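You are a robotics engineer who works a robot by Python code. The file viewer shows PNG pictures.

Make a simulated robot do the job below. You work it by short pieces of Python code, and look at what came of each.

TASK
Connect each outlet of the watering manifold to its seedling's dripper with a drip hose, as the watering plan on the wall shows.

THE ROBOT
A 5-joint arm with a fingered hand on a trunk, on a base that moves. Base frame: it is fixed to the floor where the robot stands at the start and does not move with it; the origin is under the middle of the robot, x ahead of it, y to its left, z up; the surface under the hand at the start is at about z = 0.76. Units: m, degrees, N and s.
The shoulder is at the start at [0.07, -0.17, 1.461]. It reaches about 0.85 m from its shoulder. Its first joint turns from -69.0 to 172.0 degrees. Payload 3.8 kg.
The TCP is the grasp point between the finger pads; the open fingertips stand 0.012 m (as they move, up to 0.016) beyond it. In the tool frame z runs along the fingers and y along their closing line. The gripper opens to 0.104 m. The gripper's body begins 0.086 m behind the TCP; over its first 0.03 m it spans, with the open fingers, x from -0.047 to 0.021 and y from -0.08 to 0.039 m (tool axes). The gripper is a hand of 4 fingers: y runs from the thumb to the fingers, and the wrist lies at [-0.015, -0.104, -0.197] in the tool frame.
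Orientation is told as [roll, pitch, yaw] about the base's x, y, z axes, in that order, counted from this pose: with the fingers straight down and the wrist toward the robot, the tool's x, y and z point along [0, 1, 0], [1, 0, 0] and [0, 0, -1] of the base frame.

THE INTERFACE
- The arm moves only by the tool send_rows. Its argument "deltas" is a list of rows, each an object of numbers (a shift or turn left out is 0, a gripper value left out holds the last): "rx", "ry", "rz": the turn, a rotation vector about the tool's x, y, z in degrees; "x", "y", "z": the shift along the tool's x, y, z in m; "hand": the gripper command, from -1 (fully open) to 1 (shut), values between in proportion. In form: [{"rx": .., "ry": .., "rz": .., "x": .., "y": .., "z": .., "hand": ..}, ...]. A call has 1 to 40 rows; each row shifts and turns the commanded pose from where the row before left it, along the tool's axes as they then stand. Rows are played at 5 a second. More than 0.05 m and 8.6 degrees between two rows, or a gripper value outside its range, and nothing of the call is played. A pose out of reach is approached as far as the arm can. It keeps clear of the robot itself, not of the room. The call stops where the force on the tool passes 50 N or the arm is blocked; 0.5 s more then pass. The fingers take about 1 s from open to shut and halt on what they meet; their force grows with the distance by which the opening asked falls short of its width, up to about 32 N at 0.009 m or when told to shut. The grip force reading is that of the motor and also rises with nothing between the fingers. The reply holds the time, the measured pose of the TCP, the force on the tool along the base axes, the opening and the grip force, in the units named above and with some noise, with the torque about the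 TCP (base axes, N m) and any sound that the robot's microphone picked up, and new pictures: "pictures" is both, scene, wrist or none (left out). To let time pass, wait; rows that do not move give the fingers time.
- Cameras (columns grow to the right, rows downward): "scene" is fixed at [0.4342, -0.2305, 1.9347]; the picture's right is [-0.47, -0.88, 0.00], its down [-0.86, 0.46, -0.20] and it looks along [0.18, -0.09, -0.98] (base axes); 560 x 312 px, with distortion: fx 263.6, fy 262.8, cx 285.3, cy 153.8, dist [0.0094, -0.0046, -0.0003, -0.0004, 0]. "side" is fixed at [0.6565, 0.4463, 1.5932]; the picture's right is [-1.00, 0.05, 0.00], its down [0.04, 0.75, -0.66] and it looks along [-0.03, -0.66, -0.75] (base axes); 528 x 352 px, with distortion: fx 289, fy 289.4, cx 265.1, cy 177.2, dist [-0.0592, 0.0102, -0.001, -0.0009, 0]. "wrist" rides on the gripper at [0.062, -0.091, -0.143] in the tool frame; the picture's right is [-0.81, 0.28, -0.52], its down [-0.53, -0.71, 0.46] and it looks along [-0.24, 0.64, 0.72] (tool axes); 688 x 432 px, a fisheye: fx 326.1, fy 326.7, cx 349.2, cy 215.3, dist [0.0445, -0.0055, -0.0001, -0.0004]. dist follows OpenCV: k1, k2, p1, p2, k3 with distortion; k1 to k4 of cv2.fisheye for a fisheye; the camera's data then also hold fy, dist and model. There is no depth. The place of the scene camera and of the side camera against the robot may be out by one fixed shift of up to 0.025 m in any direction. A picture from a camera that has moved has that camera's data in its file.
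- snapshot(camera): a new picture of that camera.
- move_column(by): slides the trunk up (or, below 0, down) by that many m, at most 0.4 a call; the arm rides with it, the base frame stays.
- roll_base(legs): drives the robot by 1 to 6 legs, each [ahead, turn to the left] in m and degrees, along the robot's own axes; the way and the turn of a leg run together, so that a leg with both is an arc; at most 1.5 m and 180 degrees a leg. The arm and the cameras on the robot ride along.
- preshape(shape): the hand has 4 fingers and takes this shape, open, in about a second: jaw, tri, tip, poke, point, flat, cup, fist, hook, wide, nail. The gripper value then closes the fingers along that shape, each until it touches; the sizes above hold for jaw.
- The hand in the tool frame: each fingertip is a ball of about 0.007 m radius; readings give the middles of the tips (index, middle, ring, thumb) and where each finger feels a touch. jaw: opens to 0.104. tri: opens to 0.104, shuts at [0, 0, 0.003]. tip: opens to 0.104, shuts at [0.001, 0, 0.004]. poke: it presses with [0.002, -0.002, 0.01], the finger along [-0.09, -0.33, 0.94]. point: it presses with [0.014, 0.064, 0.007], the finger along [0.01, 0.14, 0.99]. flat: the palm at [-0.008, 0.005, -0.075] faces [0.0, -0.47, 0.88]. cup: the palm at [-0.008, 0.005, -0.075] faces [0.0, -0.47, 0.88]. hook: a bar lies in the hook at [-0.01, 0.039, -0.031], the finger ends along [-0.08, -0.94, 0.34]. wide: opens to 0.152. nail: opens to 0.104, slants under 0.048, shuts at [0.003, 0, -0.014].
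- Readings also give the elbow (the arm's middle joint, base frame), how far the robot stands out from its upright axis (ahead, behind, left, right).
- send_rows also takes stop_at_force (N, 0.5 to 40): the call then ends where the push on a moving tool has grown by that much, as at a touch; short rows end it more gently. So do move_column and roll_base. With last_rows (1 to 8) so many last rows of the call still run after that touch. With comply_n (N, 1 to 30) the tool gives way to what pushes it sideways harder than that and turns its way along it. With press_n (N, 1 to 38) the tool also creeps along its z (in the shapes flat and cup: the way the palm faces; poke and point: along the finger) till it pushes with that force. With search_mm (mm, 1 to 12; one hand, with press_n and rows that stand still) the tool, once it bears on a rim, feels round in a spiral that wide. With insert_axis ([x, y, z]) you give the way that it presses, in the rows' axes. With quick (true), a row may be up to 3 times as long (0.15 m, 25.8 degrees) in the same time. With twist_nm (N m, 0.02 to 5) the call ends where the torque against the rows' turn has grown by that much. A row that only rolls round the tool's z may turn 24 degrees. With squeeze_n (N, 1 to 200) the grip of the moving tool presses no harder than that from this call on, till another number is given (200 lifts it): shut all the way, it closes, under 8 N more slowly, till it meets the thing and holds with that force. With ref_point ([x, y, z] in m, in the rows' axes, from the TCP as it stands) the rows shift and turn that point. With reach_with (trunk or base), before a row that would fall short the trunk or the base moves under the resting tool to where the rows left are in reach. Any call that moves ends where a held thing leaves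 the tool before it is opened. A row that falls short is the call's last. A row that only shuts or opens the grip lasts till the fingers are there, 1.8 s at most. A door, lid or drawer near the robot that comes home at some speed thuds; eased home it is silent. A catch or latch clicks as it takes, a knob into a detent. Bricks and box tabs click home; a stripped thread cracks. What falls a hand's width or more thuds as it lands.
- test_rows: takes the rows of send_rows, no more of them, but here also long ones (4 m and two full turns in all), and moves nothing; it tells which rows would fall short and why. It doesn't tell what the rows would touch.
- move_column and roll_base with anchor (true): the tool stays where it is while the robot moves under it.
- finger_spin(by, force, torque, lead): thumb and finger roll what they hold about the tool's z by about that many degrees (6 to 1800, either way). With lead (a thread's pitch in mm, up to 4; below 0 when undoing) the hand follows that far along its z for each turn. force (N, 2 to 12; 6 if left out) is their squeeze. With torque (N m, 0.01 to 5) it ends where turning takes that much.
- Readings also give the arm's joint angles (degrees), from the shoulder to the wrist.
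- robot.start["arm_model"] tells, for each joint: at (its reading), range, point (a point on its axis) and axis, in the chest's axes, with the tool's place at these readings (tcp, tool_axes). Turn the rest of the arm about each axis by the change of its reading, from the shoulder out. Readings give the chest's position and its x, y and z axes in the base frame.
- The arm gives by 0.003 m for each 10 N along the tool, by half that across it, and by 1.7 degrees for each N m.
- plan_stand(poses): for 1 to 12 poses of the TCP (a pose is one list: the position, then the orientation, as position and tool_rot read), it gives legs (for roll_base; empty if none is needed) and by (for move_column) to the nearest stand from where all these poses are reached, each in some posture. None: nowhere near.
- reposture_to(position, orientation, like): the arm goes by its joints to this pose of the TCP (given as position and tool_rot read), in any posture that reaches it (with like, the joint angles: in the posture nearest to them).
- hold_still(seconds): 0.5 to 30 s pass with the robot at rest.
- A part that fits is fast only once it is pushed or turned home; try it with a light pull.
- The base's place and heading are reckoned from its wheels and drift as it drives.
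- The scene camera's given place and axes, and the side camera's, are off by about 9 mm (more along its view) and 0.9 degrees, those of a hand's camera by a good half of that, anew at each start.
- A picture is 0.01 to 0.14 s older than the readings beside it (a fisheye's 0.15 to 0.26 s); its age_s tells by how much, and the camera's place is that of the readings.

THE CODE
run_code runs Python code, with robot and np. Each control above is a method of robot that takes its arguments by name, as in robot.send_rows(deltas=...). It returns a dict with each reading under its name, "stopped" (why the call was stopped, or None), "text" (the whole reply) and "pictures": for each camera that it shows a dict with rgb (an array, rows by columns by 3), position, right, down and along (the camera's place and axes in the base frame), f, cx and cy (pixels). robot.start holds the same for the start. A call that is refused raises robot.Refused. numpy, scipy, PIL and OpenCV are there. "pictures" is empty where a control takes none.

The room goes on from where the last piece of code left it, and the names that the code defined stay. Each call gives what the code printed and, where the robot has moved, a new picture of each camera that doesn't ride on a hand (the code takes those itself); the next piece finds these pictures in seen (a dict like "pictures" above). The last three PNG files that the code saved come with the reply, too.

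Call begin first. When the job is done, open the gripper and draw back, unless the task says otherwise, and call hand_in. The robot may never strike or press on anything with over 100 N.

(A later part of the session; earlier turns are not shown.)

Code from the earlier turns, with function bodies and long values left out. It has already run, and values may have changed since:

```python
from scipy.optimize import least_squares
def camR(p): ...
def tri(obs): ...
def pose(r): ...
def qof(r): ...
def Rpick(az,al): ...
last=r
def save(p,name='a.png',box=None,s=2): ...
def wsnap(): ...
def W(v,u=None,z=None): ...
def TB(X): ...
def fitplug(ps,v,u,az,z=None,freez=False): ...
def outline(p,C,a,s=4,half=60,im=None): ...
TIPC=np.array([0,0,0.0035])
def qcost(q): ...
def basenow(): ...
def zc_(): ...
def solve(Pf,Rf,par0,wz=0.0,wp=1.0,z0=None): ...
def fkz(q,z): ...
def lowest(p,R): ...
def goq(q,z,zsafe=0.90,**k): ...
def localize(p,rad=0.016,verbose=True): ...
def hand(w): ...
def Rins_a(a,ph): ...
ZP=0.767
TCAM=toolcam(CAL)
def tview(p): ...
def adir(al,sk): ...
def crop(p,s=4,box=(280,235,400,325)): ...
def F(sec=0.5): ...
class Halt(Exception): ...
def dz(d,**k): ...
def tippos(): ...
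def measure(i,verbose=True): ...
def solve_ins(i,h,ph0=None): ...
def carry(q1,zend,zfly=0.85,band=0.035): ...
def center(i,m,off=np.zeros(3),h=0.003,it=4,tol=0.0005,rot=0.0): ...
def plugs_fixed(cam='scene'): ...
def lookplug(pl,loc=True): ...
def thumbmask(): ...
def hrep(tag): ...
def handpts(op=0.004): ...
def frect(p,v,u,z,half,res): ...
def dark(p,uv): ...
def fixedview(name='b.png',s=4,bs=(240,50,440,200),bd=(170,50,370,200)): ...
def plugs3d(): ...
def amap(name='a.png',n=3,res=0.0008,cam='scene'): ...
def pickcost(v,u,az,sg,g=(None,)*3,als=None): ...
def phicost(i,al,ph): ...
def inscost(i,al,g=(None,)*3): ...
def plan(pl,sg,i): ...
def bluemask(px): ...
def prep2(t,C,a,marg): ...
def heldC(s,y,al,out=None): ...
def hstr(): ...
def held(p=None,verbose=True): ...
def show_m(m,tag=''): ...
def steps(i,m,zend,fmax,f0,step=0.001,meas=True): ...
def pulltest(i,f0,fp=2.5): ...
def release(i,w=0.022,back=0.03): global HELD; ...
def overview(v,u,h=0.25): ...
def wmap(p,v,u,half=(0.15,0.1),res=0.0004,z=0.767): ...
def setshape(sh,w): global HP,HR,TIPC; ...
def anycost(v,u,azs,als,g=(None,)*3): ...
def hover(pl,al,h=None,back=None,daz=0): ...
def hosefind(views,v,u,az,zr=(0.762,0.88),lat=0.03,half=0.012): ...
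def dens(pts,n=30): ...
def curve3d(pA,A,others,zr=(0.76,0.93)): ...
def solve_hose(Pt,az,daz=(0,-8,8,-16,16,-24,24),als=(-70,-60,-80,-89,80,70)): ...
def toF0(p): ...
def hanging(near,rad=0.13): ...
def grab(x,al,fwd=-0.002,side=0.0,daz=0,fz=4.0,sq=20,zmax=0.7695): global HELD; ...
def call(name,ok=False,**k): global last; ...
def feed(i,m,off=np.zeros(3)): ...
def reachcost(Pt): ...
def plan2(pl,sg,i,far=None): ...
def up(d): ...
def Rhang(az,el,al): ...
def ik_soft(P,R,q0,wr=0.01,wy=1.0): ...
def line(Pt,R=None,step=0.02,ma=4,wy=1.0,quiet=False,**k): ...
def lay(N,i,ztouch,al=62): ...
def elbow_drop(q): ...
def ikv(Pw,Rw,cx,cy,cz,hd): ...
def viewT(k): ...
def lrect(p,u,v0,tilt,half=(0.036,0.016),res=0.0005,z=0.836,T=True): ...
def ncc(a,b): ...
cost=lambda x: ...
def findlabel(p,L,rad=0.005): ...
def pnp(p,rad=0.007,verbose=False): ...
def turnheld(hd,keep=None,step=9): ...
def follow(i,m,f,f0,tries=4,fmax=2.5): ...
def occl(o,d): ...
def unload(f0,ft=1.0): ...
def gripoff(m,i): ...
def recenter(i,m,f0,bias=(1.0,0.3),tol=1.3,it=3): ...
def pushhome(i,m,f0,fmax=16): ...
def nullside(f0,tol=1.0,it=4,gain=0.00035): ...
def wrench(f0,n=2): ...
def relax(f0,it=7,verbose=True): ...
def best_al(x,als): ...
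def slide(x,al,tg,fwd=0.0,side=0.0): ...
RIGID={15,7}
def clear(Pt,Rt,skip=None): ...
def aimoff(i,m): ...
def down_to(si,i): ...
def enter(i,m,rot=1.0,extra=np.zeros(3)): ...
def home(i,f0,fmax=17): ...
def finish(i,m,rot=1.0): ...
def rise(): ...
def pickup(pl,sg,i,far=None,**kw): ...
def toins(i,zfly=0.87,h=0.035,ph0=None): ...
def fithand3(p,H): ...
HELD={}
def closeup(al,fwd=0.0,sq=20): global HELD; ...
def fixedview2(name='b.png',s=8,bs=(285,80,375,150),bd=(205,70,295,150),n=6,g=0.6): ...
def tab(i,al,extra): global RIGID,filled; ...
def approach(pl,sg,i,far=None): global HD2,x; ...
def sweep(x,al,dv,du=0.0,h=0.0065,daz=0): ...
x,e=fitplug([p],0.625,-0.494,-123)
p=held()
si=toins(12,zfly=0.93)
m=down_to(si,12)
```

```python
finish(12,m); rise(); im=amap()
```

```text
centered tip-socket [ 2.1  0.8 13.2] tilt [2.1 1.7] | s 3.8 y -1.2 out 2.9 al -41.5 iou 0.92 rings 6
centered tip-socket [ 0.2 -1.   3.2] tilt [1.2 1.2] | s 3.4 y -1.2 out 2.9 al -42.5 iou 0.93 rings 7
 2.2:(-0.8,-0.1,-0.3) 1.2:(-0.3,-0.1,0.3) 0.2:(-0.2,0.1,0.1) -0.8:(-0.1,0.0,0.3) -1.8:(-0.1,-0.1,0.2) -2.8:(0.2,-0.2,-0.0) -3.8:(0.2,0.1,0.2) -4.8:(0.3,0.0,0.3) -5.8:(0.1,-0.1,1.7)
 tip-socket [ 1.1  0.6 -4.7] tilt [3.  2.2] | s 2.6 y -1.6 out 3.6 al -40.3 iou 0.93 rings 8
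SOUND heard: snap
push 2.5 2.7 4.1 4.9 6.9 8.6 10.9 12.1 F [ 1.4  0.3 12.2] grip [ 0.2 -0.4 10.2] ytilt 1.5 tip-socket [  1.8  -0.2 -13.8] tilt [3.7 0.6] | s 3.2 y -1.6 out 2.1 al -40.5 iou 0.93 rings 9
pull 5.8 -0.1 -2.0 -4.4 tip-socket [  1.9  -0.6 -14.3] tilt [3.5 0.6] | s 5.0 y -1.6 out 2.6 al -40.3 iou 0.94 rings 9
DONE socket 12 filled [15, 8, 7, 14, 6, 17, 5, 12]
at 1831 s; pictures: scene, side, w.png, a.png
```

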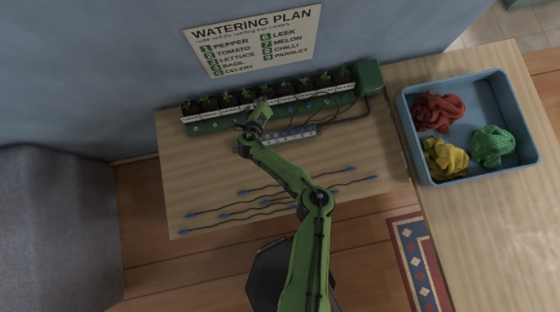

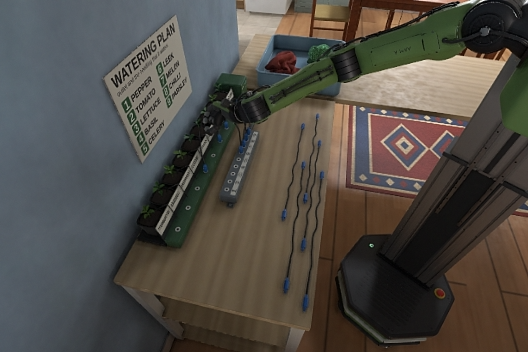

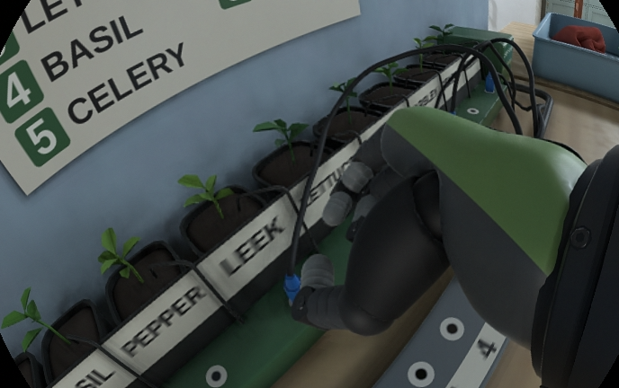

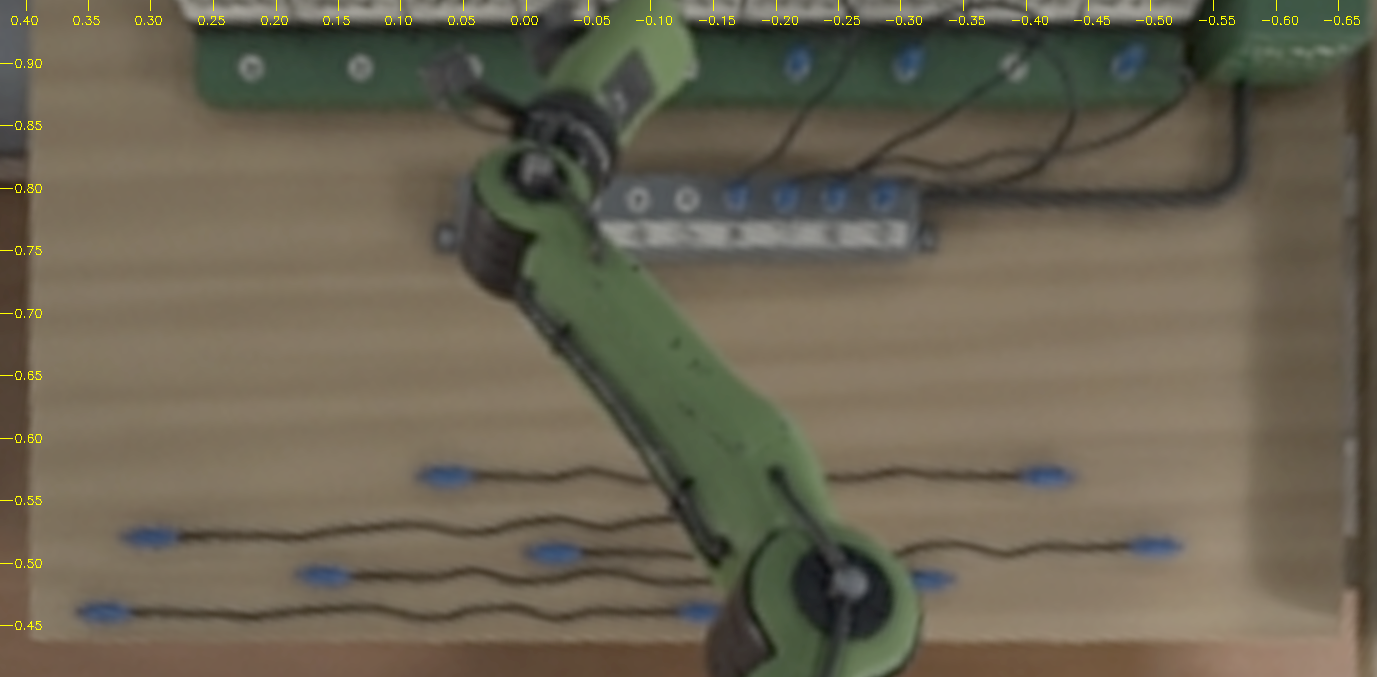

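```python
setshape('nail',0.024); approach((0.569,0.062,90),1,4); grab(x,63,sq=28)
```

```text
clear [(-50, 11), (-40, 11), (-30, 11), (-20, 10), (-10, 10), (0, 10), (10, 8), (20, 3), (30, -3), (40, -10), (50, -14)] min 0.03 0.03 same 0.09 two 0.08
stand 0.02 -0.30 92 cost 0.09 0.33
base [ 0.0219 -0.3006 92.7147]
plug [ 0.5701  0.0642 89.8381] iou 0.96 rings 6
al 63.0 err (array([-3.1, -0.3, -1.1]), array([-0.2,  0.2,  0.1])) tip z 0.7679 F [ 2.7 -0.2  6.9] touch [[-0.0037, 0.0227, -0.0085], [-0.012, 0.004, -0.0228], None, None]
tips [0.0034, 0.0092, -0.0135] [0.0032, -0.0139, -0.0148] touch [[0.0027, 0.0047, -0.0145], None, None, [0.0026, -0.0081, -0.0138]]
held s 0.3 y -2.6 out 1.0 al 59.2 iou 0.93
at 1863 s; pictures: scene, side, w.png, a.png
```

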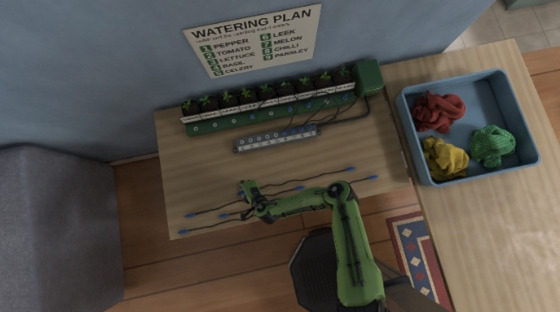

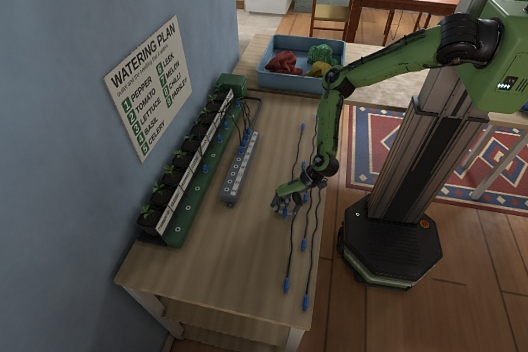

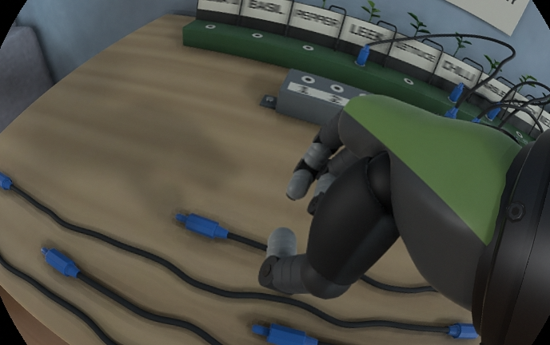

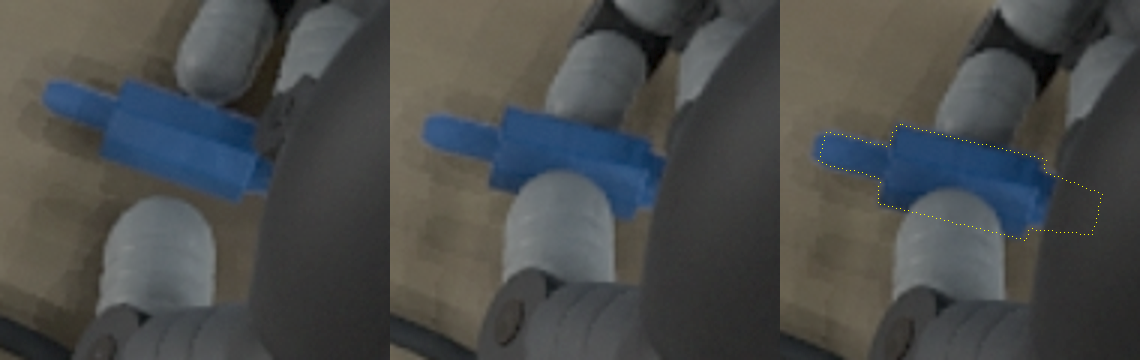

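```python
si=toins(4); m=down_to(si,4); save(m['p'],'w.png',s=1)
```

```text
ins {'c': np.float64(0.17), 'q': array([-37.351,  68.278,  72.89 , -70.116,  53.734]), 'z': np.float64(1.256), 'ph': np.float64(-9.0), 'hard': np.float64(0.01), 'soft': np.float64(0.022)}
held s 0.7 y -2.6 out 1.0 al 64.4 iou 0.92
 tip-socket [ 5.  -1.5 35.1] tilt [-0.6  1. ] | s 1.6 y -2.6 out 1.0 al 67.6 iou 0.93 rings 7
at 1880 s; pictures: scene, side, w.png
```

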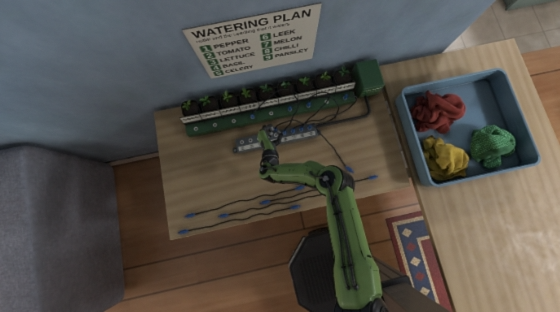

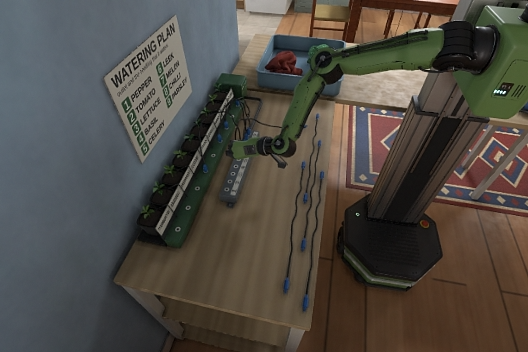

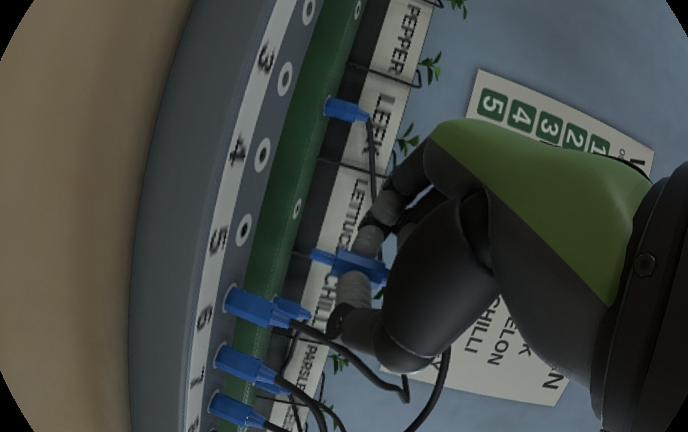

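```python
finish(4,m,rot=0.0)
RIGID.add(4); rise()
p=overview(0.62,-0.44,h=0.22); save(p,'w2.png',s=1); save(wmap(p,0.62,-0.44,half=(0.2,0.14),res=0.0005),'a.png',s=1); print(basenow(),tippos())
```

```text
centered tip-socket [ 3.5 -0.5 13.6] tilt [-1.3  1.8] | s 1.5 y -2.8 out 1.0 al 68.6 iou 0.92 rings 6
centered tip-socket [ 6.2 -3.6  3.3] tilt [ 5.  -5.4] | s 2.3 y -2.6 out 1.0 al 59.0 iou 0.93 rings 5
 2.3:(0.0,0.6,-0.0) 1.3:(-0.3,0.9,-0.3) 0.3:(0.4,0.7,0.8) -0.7:(-0.7,-0.2,0.8) -1.7:(-1.6,-1.2,1.4) -2.7:(-1.4,-1.1,1.9) -3.7:(-1.1,-1.4,2.7)
 tip-socket [ 1.6  0.4 -2.6] tilt [-2.2  2.5] | s 1.0 y -2.8 out 1.0 al 69.5 iou 0.90 rings 3
SOUND heard: snap
push 2.4 2.6 4.5 6.6 8.0 9.9 7.7 F [-1.6 -1.2 10.7] grip [ 3.  -0.7 12.2] ytilt 1.2 tip-socket [  3.1   0.  -11.8] tilt [0.  1.7] | s -0.1 y -2.2 out 1.0 al 67.1 iou 0.93 rings 2
pull 4.2 -7.0 tip-socket [  1.3   0.4 -11.9] tilt [-2.2  4.2] | s 2.1 y -2.5 out 1.0 al 70.6 iou 0.95 rings 3
DONE socket 4 filled [15, 8, 7, 14, 6, 17, 5, 12, 4]
[ 0.023  -0.2989 92.2488] [ 0.6115 -0.4048  0.9215]
at 1932 s; pictures: scene, side, w.png, w2.png, a.png
```

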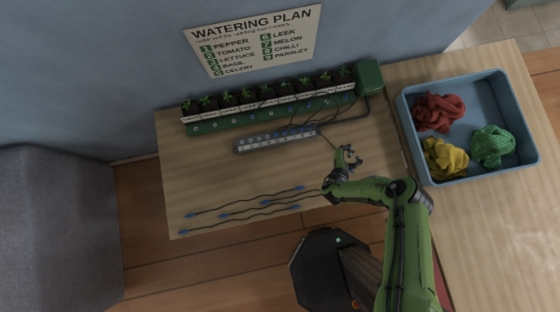

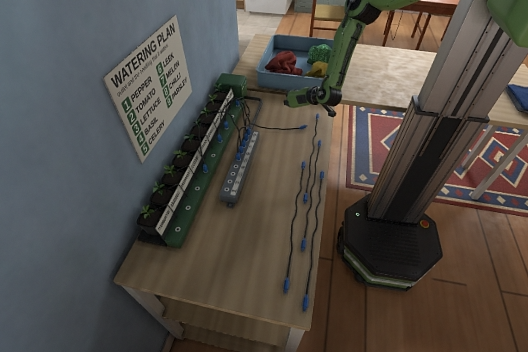

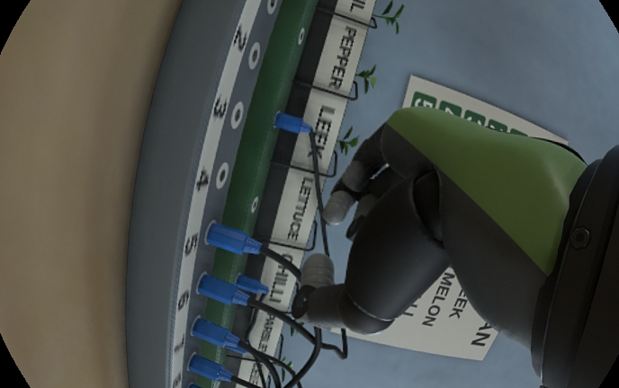

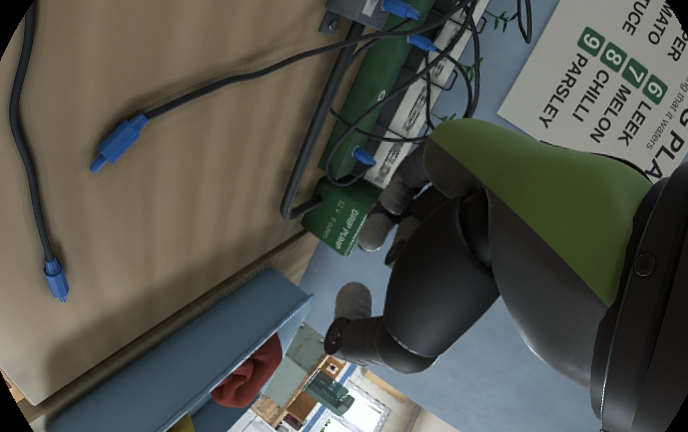

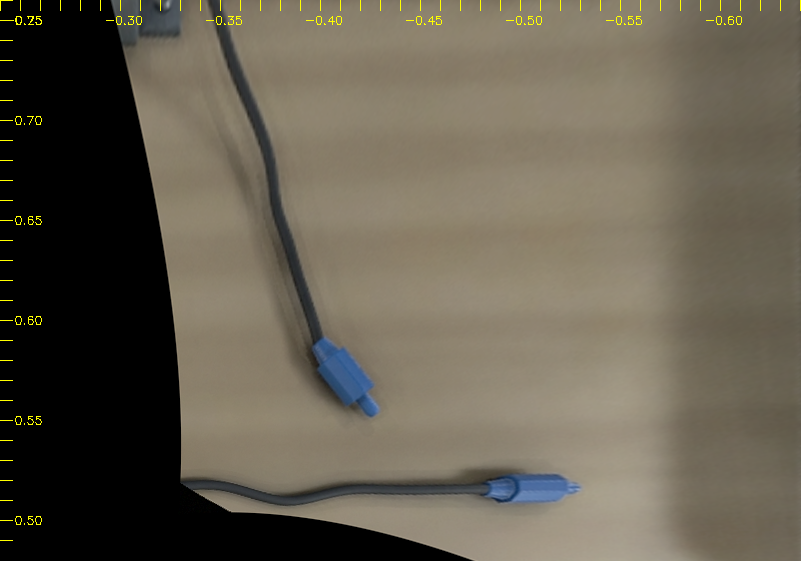

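```python
xR,e=fitplug([p],0.571,-0.411,-141); print(xR,e)
def look_at(tg,cam,zs=(1.30,1.38,1.46),zmin=0.95,want=(-0.42,-0.12,0.9)):
    tgt=W(*tg); cp0=W(*cam); q0=qof(last); best=None
    for zc in zs:
        def f(q):
            p,R=fkz(q,zc); cp=p+R@TCAM['position']; d=tgt-cp; d/=np.linalg.norm(d)
            w=camR(TCAM)@np.array(want)
            return np.r_[(R@w-d)*2,(cp-cp0)*8,max(0,zmin-lowest(p,R))*60,max(0,TB(p)[0]-0.88)*40,qcost(q)*0.03,(q-q0)*0.0008]
        s=least_squares(f,np.clip(q0,[-50,2,32,-100,-150],[100,80,130,100,150]),bounds=([-51,1,31,-101,-151],[101,81,131,101,151]),max_nfev=40)
        if best is None or s.cost<best[0]: best=(s.cost,s.x,zc)
    p_,R_=fkz(best[1],best[2]); assert lowest(p_,R_)>zmin-0.015 and TB(p_)[0]<0.9
    goq(best[1],best[2],zsafe=zmin); F(); p=wsnap(); localize(p,verbose=False); p=pnp(p)[0]; print('cam',TB(p['position']).round(3),'tips',tippos().round(3)); return p
pA=look_at((0.87,-0.38,0.83),(0.72,-0.36,1.0)); save(pA,'w.png',s=1.5)
pB=look_at((0.87,-0.38,0.83),(0.80,-0.40,1.07)); save(pB,'w2.png',s=1.5)
```

```text
[   0.5717   -0.4122 -141.3655    0.767     0.    ] 0.06026001527095857
WARN cannot raise enough 1.51195042663272
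cam [ 0.689 -0.344  1.014] tips [ 0.822 -0.425  0.966]
cam [ 0.748 -0.395  1.084] tips [ 0.836 -0.298  0.988]
at 1946 s; pictures: scene, side, w.png, w2.png
```

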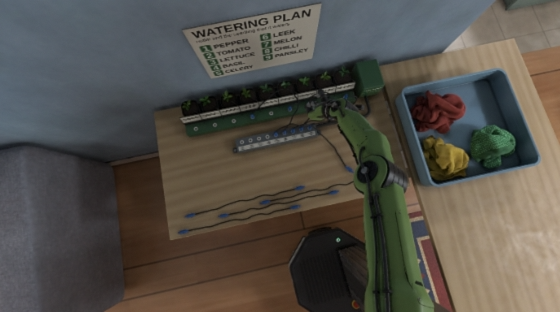

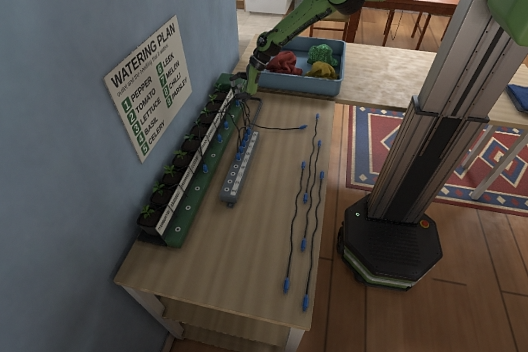

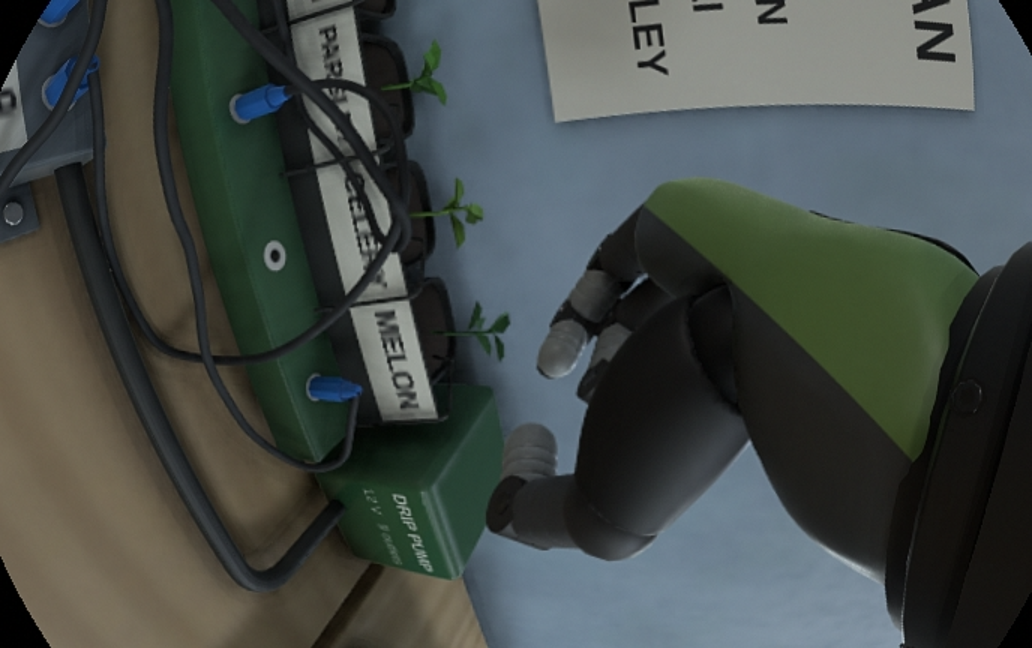

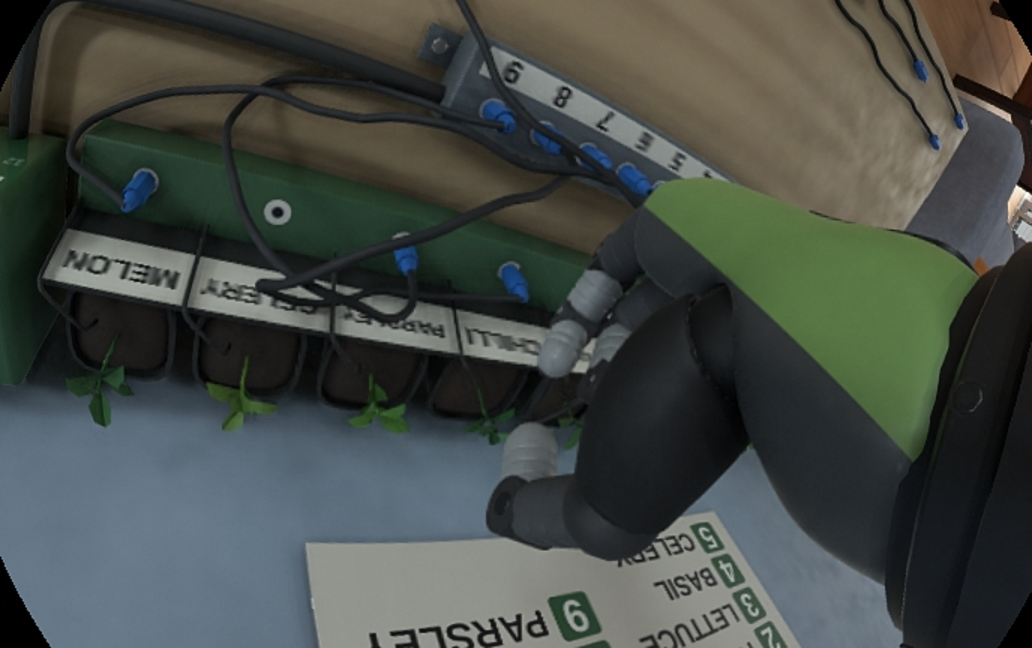

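```python
def curve3(pa,A,pb,B):
    """A,B polylines in 1.5x pictures; for each point of A find best point on B"""
    A=(np.array(A,float)+.5)/1.5-.5; B=(np.array(B,float)+.5)/1.5-.5
    Bd=np.vstack([np.linspace(B[i],B[i+1],12) for i in range(len(B)-1)]); o=[]
    for a in A:
        r=[tri([(pa,a),(pb,b)]) for b in Bd]; e=np.array([np.abs(np.array(x[1])).sum() for x in r]); k=e.argmin(); o.append(np.r_[TB(r[k][0]),e[k]])
    return np.array(o)
np.set_printoptions(suppress=True)
print('h9'); print(curve3(pA,[(330,85),(385,110),(400,160),(400,215),(375,275),(330,322),(270,355),(215,360),(160,345),(120,290)],pB,[(412,280),(405,312),(375,315),(325,295),(280,268),(250,230),(232,175),(232,120),(258,92),(300,78),(380,85),(440,100)]).round(3))
print('h8'); print(curve3(pA,[(225,10),(280,62),(340,115),(385,185),(405,230)],pB,[(565,185),(480,210),(420,238),(340,265),(290,285),(262,288)]).round(3))
print('h7'); print(curve3(pA,[(165,20),(160,130),(180,220),(200,300),(215,380),(260,445),(315,467),(350,435)],pB,[(560,170),(500,140),(440,120),(370,117),(300,102),(240,90),(160,93),(100,112),(72,150),(90,190)]).round(3))
```

```text
h9
[[ 0.896 -0.301  0.852  0.5  ]
 [ 0.854 -0.325  0.909  0.4  ]
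 [ 0.872 -0.345  0.901  1.8  ]
 [ 0.867 -0.369  0.899  0.5  ]
 [ 0.859 -0.392  0.884  0.8  ]
 [ 0.846 -0.409  0.863  0.4  ]
 [ 0.831 -0.419  0.832  0.1  ]
 [ 0.814 -0.413  0.812  1.1  ]
 [ 0.846 -0.423  0.699  0.   ]
 [ 1.417 -0.522 -0.58   1.2  ]]
h8
[[ 0.802 -0.283  0.888  1.5  ]
 [ 0.809 -0.306  0.902  2.   ]
 [ 0.821 -0.327  0.913  0.5  ]
 [ 0.844 -0.353  0.909  1.5  ]
 [ 0.872 -0.376  0.896  0.   ]]
h7
[[ 0.786 -0.283  0.877  1.2  ]
 [ 0.788 -0.315  0.859  1.5  ]
 [ 0.8   -0.347  0.842  0.9  ]
 [ 0.81  -0.383  0.823  1.2  ]
 [ 0.821 -0.429  0.793  1.4  ]
 [ 0.851 -0.494  0.763  0.5  ]
 [ 0.842 -0.495  0.819  1.2  ]
 [ 0.8   -0.435  0.899  0.3  ]]
at 1946 s; pictures: none, as the robot has not moved
```

```python
approach(tuple(xR[:3]),-1,16); grab(x,-44,fwd=0.0,sq=20)
```

```text
clear [(-50, 11), (-40, 11), (-30, 9), (-20, 5), (-10, 4), (0, -3), (10, -8), (20, -12), (30, -15), (40, -18), (50, -20)] min 0.02 0.17 same 0.5 two 0.21
stand 0.10 0.06 32 cost 0.53 1.18
base [ 0.1043  0.0628 32.8284]
loc: no rings
plug [   0.572    -0.4048 -142.5354] iou 0.89 rings 0
al -45.0 err (array([ 1.3, -1.1, -1. ]), array([ 0.2, -0.3, -0. ])) tip z 0.7680 F [-0.2 -1.2  4.1] touch [[0.0054, 0.0142, -0.0077], None, None, [0.0076, -0.0143, -0.0089]]
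tips [0.0036, 0.0102, -0.0129] [0.003, -0.0138, -0.0147] touch [[0.0011, 0.0044, -0.0107], None, None, [0.0021, -0.0076, -0.0115]]
held s 2.2 y -1.7 out 2.4 al -39.3 iou 0.87
at 1984 s; pictures: scene, side, w.png, a.png
```

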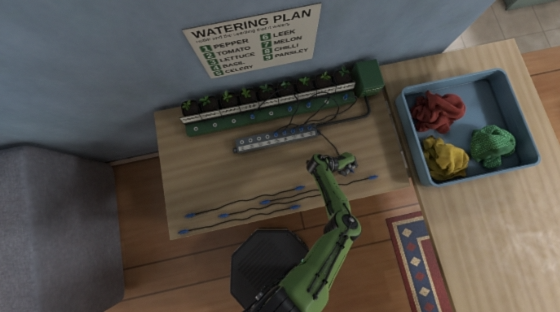

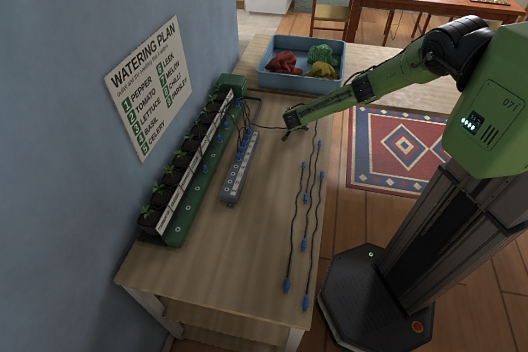

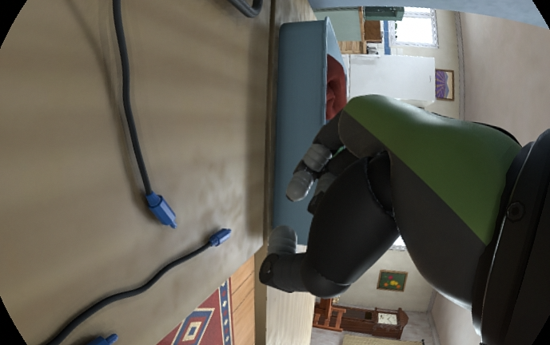

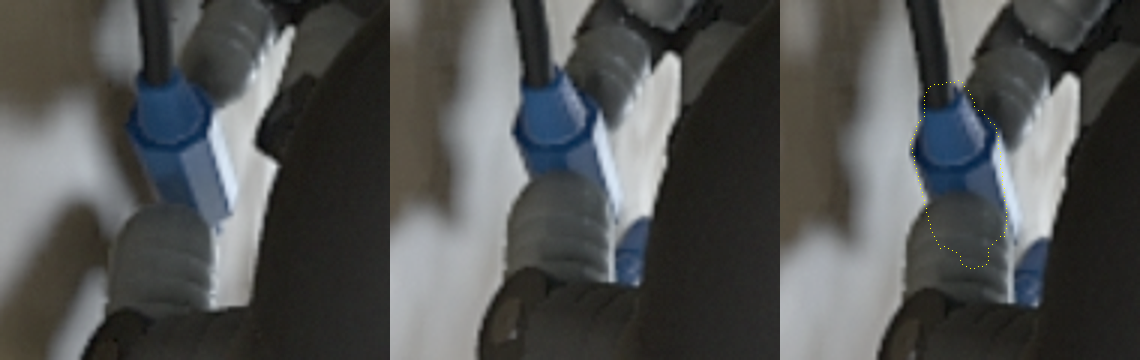

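```python
dz(0.06); p=held(); a=adir(-44,0)
H0=dict(HELD); HELD.update(al=-44,C=heldC(HELD['s'],HELD['y'],-44)); si=solve_ins(16,0.03); HELD.update(H0)
s=solve(lambda R:W(0.765,-0.42,0.862)-R@TIPC,lambda ph:Rins_a(a,ph),si['ph'],wp=0.1); print({k_:np.round(s[k_],3) for k_ in ('c','q','z','par')},zc_())
assert s['c']<4
carry(s['q'],s['z'],zfly=0.835,band=0.025); F(); p=held(); localize(p); save(p,'w.png',s=1.3); fixedview2(bs=(260,75,390,175),bd=(200,60,320,160),s=6,n=3); print(tippos())
```

```text
held s 4.8 y -1.7 out 5.9 al -50.7 iou 0.88
ins {'c': np.float64(1.226), 'q': array([ 18.308,  55.832,  46.394, -54.294, 131.177]), 'z': np.float64(1.204), 'ph': np.float64(-54.0), 'hard': np.float64(0.015), 'soft': np.float64(0.021)}
{'c': np.float64(2.375), 'q': array([-14.233,  56.287,  58.791, -47.315, 157.486]), 'z': np.float64(1.32), 'par': np.float64(-53.0)} 1.3882
held s 3.9 y -1.6 out 5.4 al -56.7 iou 0.92
loc [16] shift [-0.11  1.81  0.3 ] res mm 0.0
[ 0.7635 -0.4264  0.8605]
at 1997 s; pictures: scene, side, w.png, b.png
```

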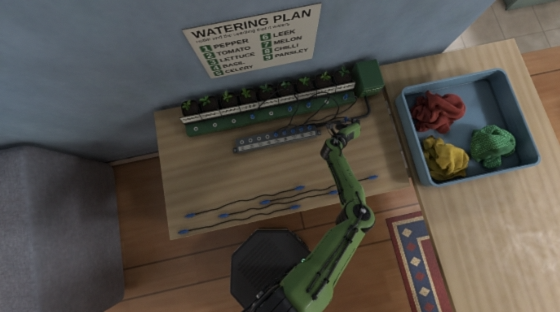

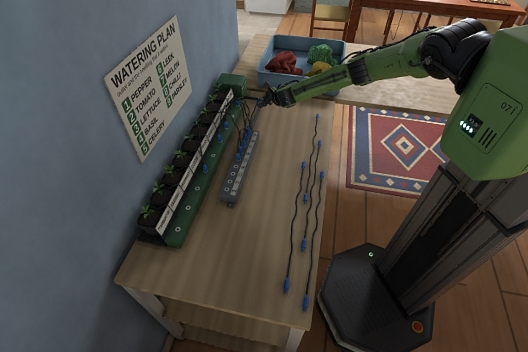

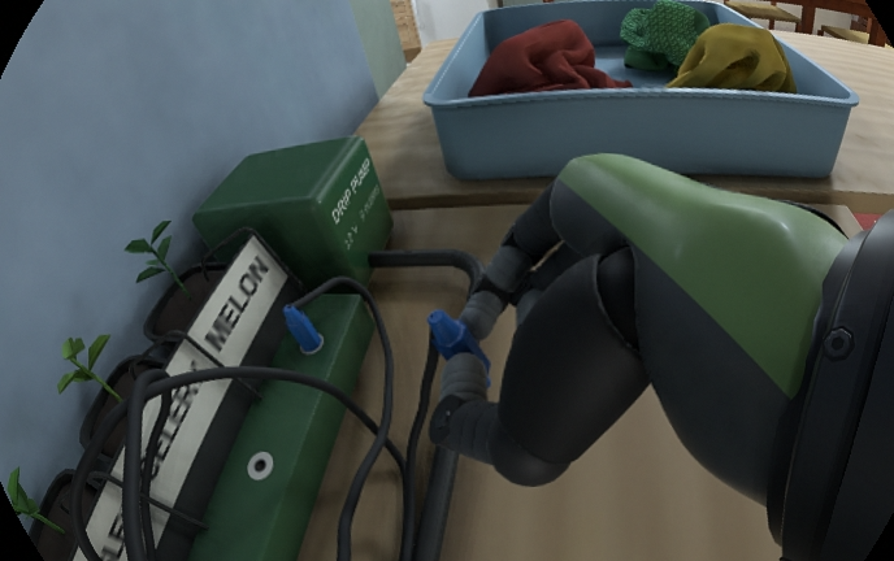

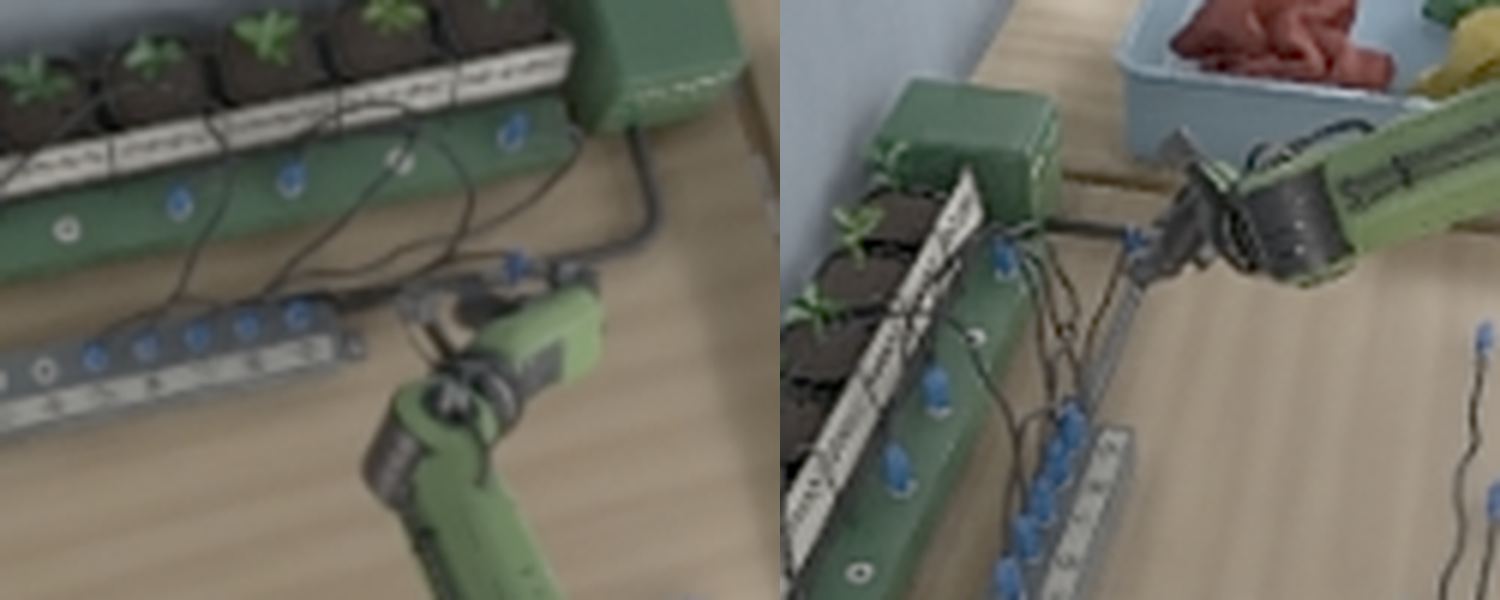

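```python
save(np.hstack([crop(p,4,(300,215,430,335)),outline(tview(p),HELD['C'],adir(HELD['al'],0),4,60)]),'b.png',s=1)
def putdown(v,u,az,al=None):
    global HELD
    al=HELD['al'] if al is None else al
    s=solve(lambda R:W(v,u,0.80)-R@TIPC,lambda a_:Rpick(az,a_),al,wp=0.5); print({k_:np.round(s[k_],3) for k_ in ('c','q','z','par')},zc_())
    if not s['c']<4: raise Halt('putdown not reachable')
    carry(s['q'],s['z'],zfly=0.80,band=0.03); f0=F(); dz(0.776-tippos()[2],stop_at_force=2.5)
    for k in range(12):
        f=F()-f0
        if f[2]>1.5: break
        dz(-0.0015)
    print(tippos(),f)
    call('send_rows',deltas=[{'hand':hand(0.024)},{},{}]); HELD={}; dz(0.05)
putdown(0.665,-0.445,-105,-52)
s=hover((0.665,-0.445,-105),-44); x,iou,pc=lookplug((0.662,-0.45,-105)); save(pc,'w.png',s=1); save(wmap(pc,0.66,-0.45,half=(0.1,0.07),res=0.0003),'a.png',s=1)
```

```text
{'c': np.float64(0.144), 'q': array([-19.722,  53.232,  57.274, -42.582,  51.269]), 'z': np.float64(1.332), 'par': np.float64(-52.0)} 1.3196
[ 0.6644 -0.4427  0.7723] [ 0.2  -0.82  2.  ]
loc: no rings
plug [  0.6535  -0.4748 -53.8566] iou 0.90 rings 1
at 2019 s; pictures: scene, side, b.png, w.png, a.png
```

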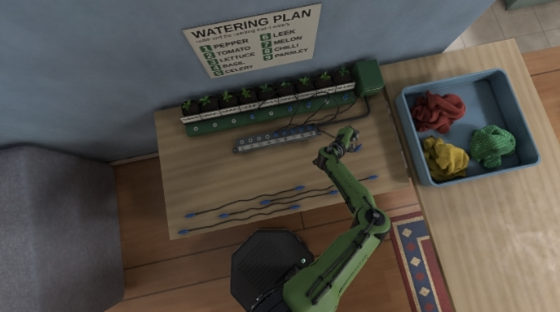

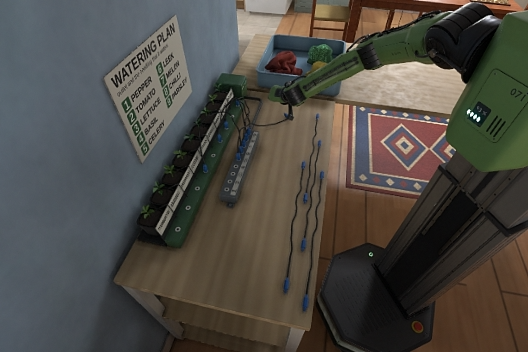

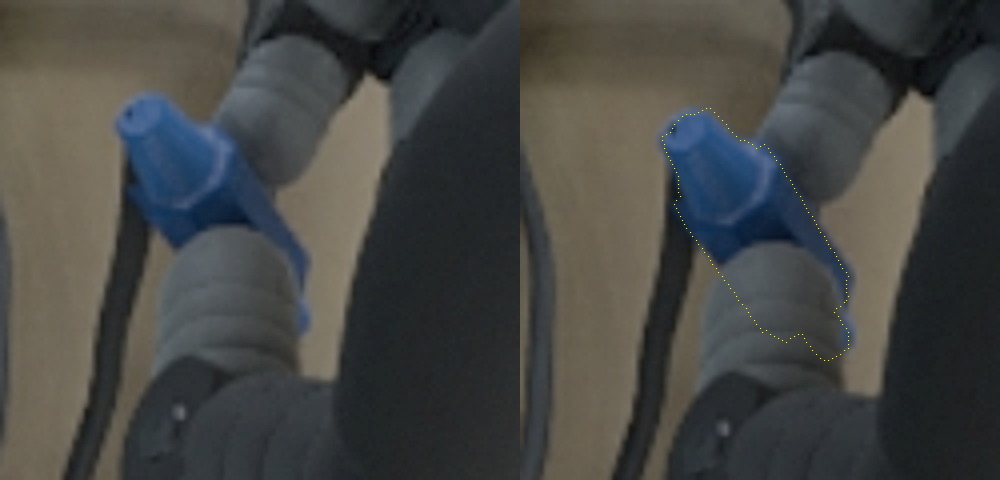

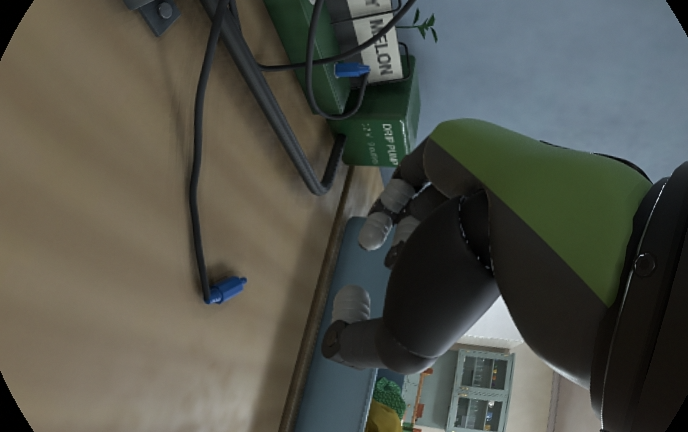

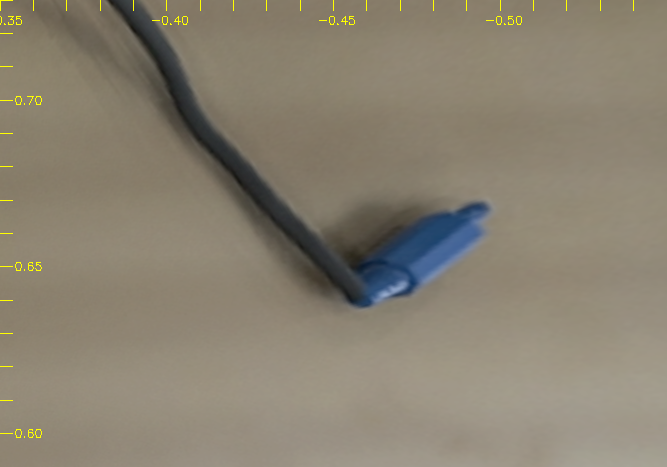

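```python
for da in (0,-8,-16):
    s=solve(lambda R:W(x[0],x[1],ZP+0.002)-R@TIPC,lambda a:Rpick(x[2]+da,a),-44); print(da,{k_:np.round(s[k_],3) for k_ in ('c','q','z','par')})
pl=tuple(x[:3])
for al in (-40,-44,-48): print(al,pickcost(*pl,-1,als=(al,))[0].min().round(2))
k,h2=plan2(pl,-1,16)
```

```text
0 {'c': np.float64(16.636), 'q': array([-28.118,  56.838,  34.607,  25.115,  26.989]), 'z': np.float64(1.292), 'par': np.float64(-55.0)}
-8 {'c': np.float64(15.397), 'q': array([-24.175,  54.147,  33.98 ,  17.599,  28.147]), 'z': np.float64(1.312), 'par': np.float64(-55.0)}
-16 {'c': np.float64(18.81), 'q': array([-20.451,  51.887,  33.179,  10.245,  29.725]), 'z': np.float64(1.328), 'par': np.float64(-55.0)}
-40 0.03
-44 0.02
-48 0.02
clear [(-50, 11), (-40, 11), (-30, 9), (-20, 5), (-10, 4), (0, -3), (10, -8), (20, -12), (30, -15), (40, -18), (50, -20)] min 0.02 0.17 same 0.26 two 0.2
stand 0.10 -0.00 20 cost 0.26 0.37
at 2019 s; pictures: none, as the robot has not moved
```

```python
approach(pl,-1,16); grab(x,-44,fwd=0.0,sq=20); dz(0.04); F(); p=held(); save(crop(p,4,(300,215,430,335)),'b.png',s=1)
```

```text
clear [(-50, 11), (-40, 11), (-30, 9), (-20, 5), (-10, 4), (0, -3), (10, -8), (20, -12), (30, -15), (40, -18), (50, -20)] min 0.02 0.17 same 0.26 two 0.2
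stand 0.10 -0.00 20 cost 0.26 0.37
base [ 0.1009 -0.003  20.2238]
loc: no rings
plug [  0.6544  -0.4774 -53.5608] iou 0.93 rings 0
al -45.0 err (array([ 0. , -0.1,  0.6]), array([-0.3, -0.2,  0.2])) tip z 0.7696 F [-0.6 -0.5  5.9] touch [[0.0059, 0.0164, -0.0055], None, None, [0.0066, -0.0149, -0.0076]]
Traceback (most recent call last):
  File "code160", line 2, in <module>
    approach(pl,-1,16); grab(x,-44,fwd=0.0,sq=20); dz(0.04); F(); p=held(); save(crop(p,4,(300,215,430,335)),'b.png',s=1)
                        ~~~~^^^^^^^^^^^^^^^^^^^^^
  File "code80", line 7, in grab
    if tippos()[2]>zmax: raise Halt('tips too high')
                         ^^^^^^^^^^^^^^^^^^^^^^^^^^^
Halt: tips too high
at 2055 s; pictures: scene, side, w.png, a.png
```

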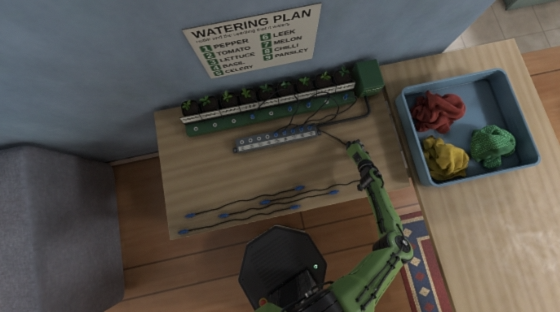

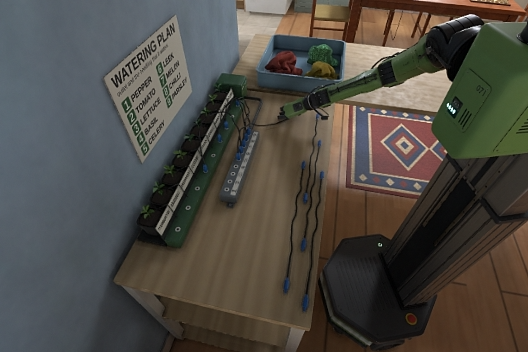

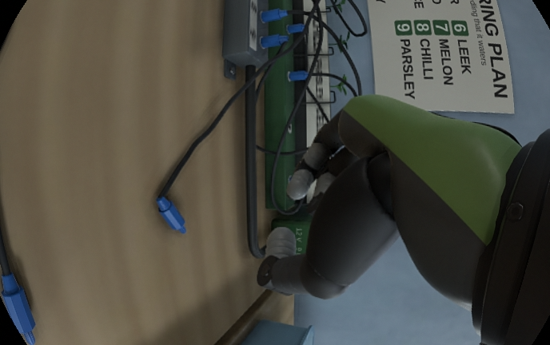

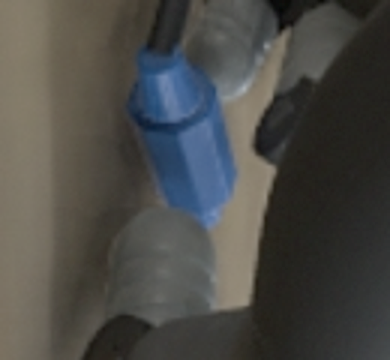

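```python
closeup(-45); dz(0.04); F(); p=held(); save(crop(p,4,(300,215,430,335)),'b.png',s=1)
```

```text
tips [0.0032, 0.0105, -0.0135] [0.0024, -0.0134, -0.0146] touch [[0.0025, 0.0051, -0.0117], None, None, [0.0014, -0.0073, -0.0136]]
held s -0.8 y -1.5 out 1.7 al -43.9 iou 0.93
held s -0.4 y -1.5 out 1.6 al -44.4 iou 0.93
at 2060 s; pictures: scene, side, a.png, b.png
```

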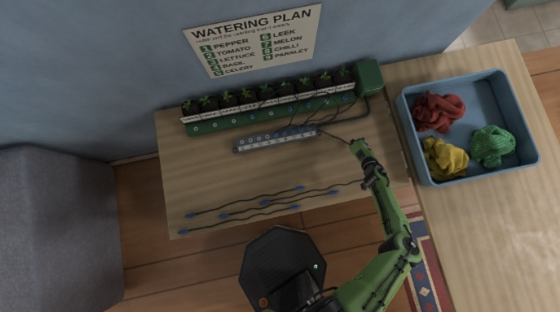

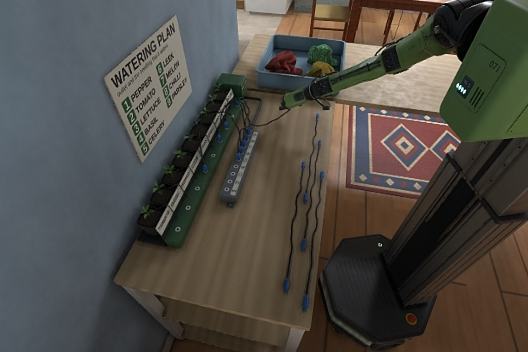

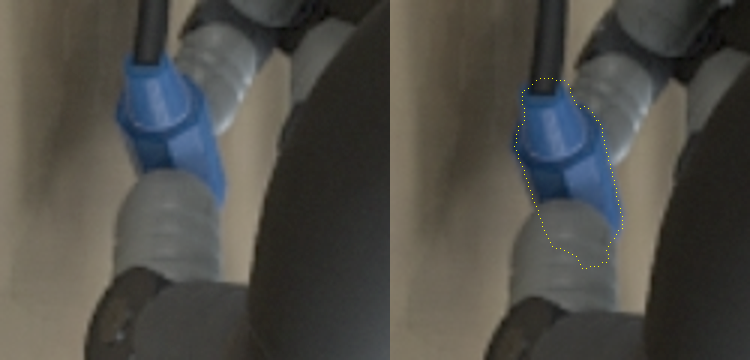

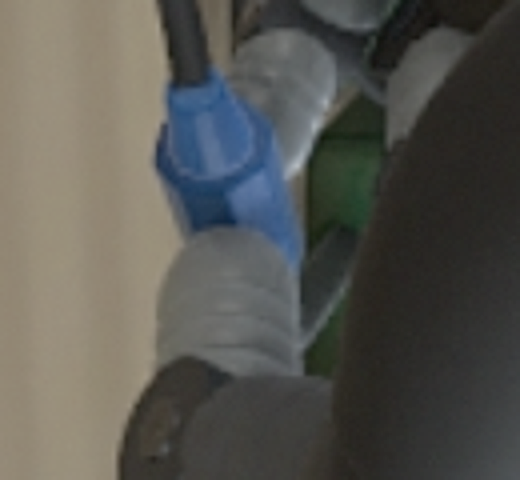

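```python
a=adir(-44,0); si=solve_ins(16,0.03)
s=solve(lambda R:W(0.775,-0.42,0.862)-R@TIPC,lambda ph:Rins_a(a,ph),si['ph'],wp=0.1); print({k_:np.round(s[k_],3) for k_ in ('c','q','z','par')},zc_())
assert s['c']<4
carry(s['q'],s['z'],zfly=0.835,band=0.025); F(); p=held(); localize(p); save(p,'w.png',s=1.3); fixedview2(bs=(260,75,390,175),bd=(200,60,320,160),s=6,n=3); print(tippos())
```

```text
ins {'c': np.float64(0.316), 'q': array([ 27.633,  40.986,  54.734, -44.068, 103.54 ]), 'z': np.float64(1.208), 'ph': np.float64(-31.5), 'hard': np.float64(0.01), 'soft': np.float64(0.024)}
{'c': np.float64(0.02), 'q': array([ -0.69 ,  48.186,  70.865, -39.267, 123.601]), 'z': np.float64(1.292), 'par': np.float64(-30.5)} 1.3493
held s -1.0 y -1.6 out 3.5 al -39.6 iou 0.92
loc [16] shift [-0.02 -0.5  -0.09] res mm 0.0
[ 0.7738 -0.4213  0.8618]
at 2074 s; pictures: scene, side, w.png, b.png
```

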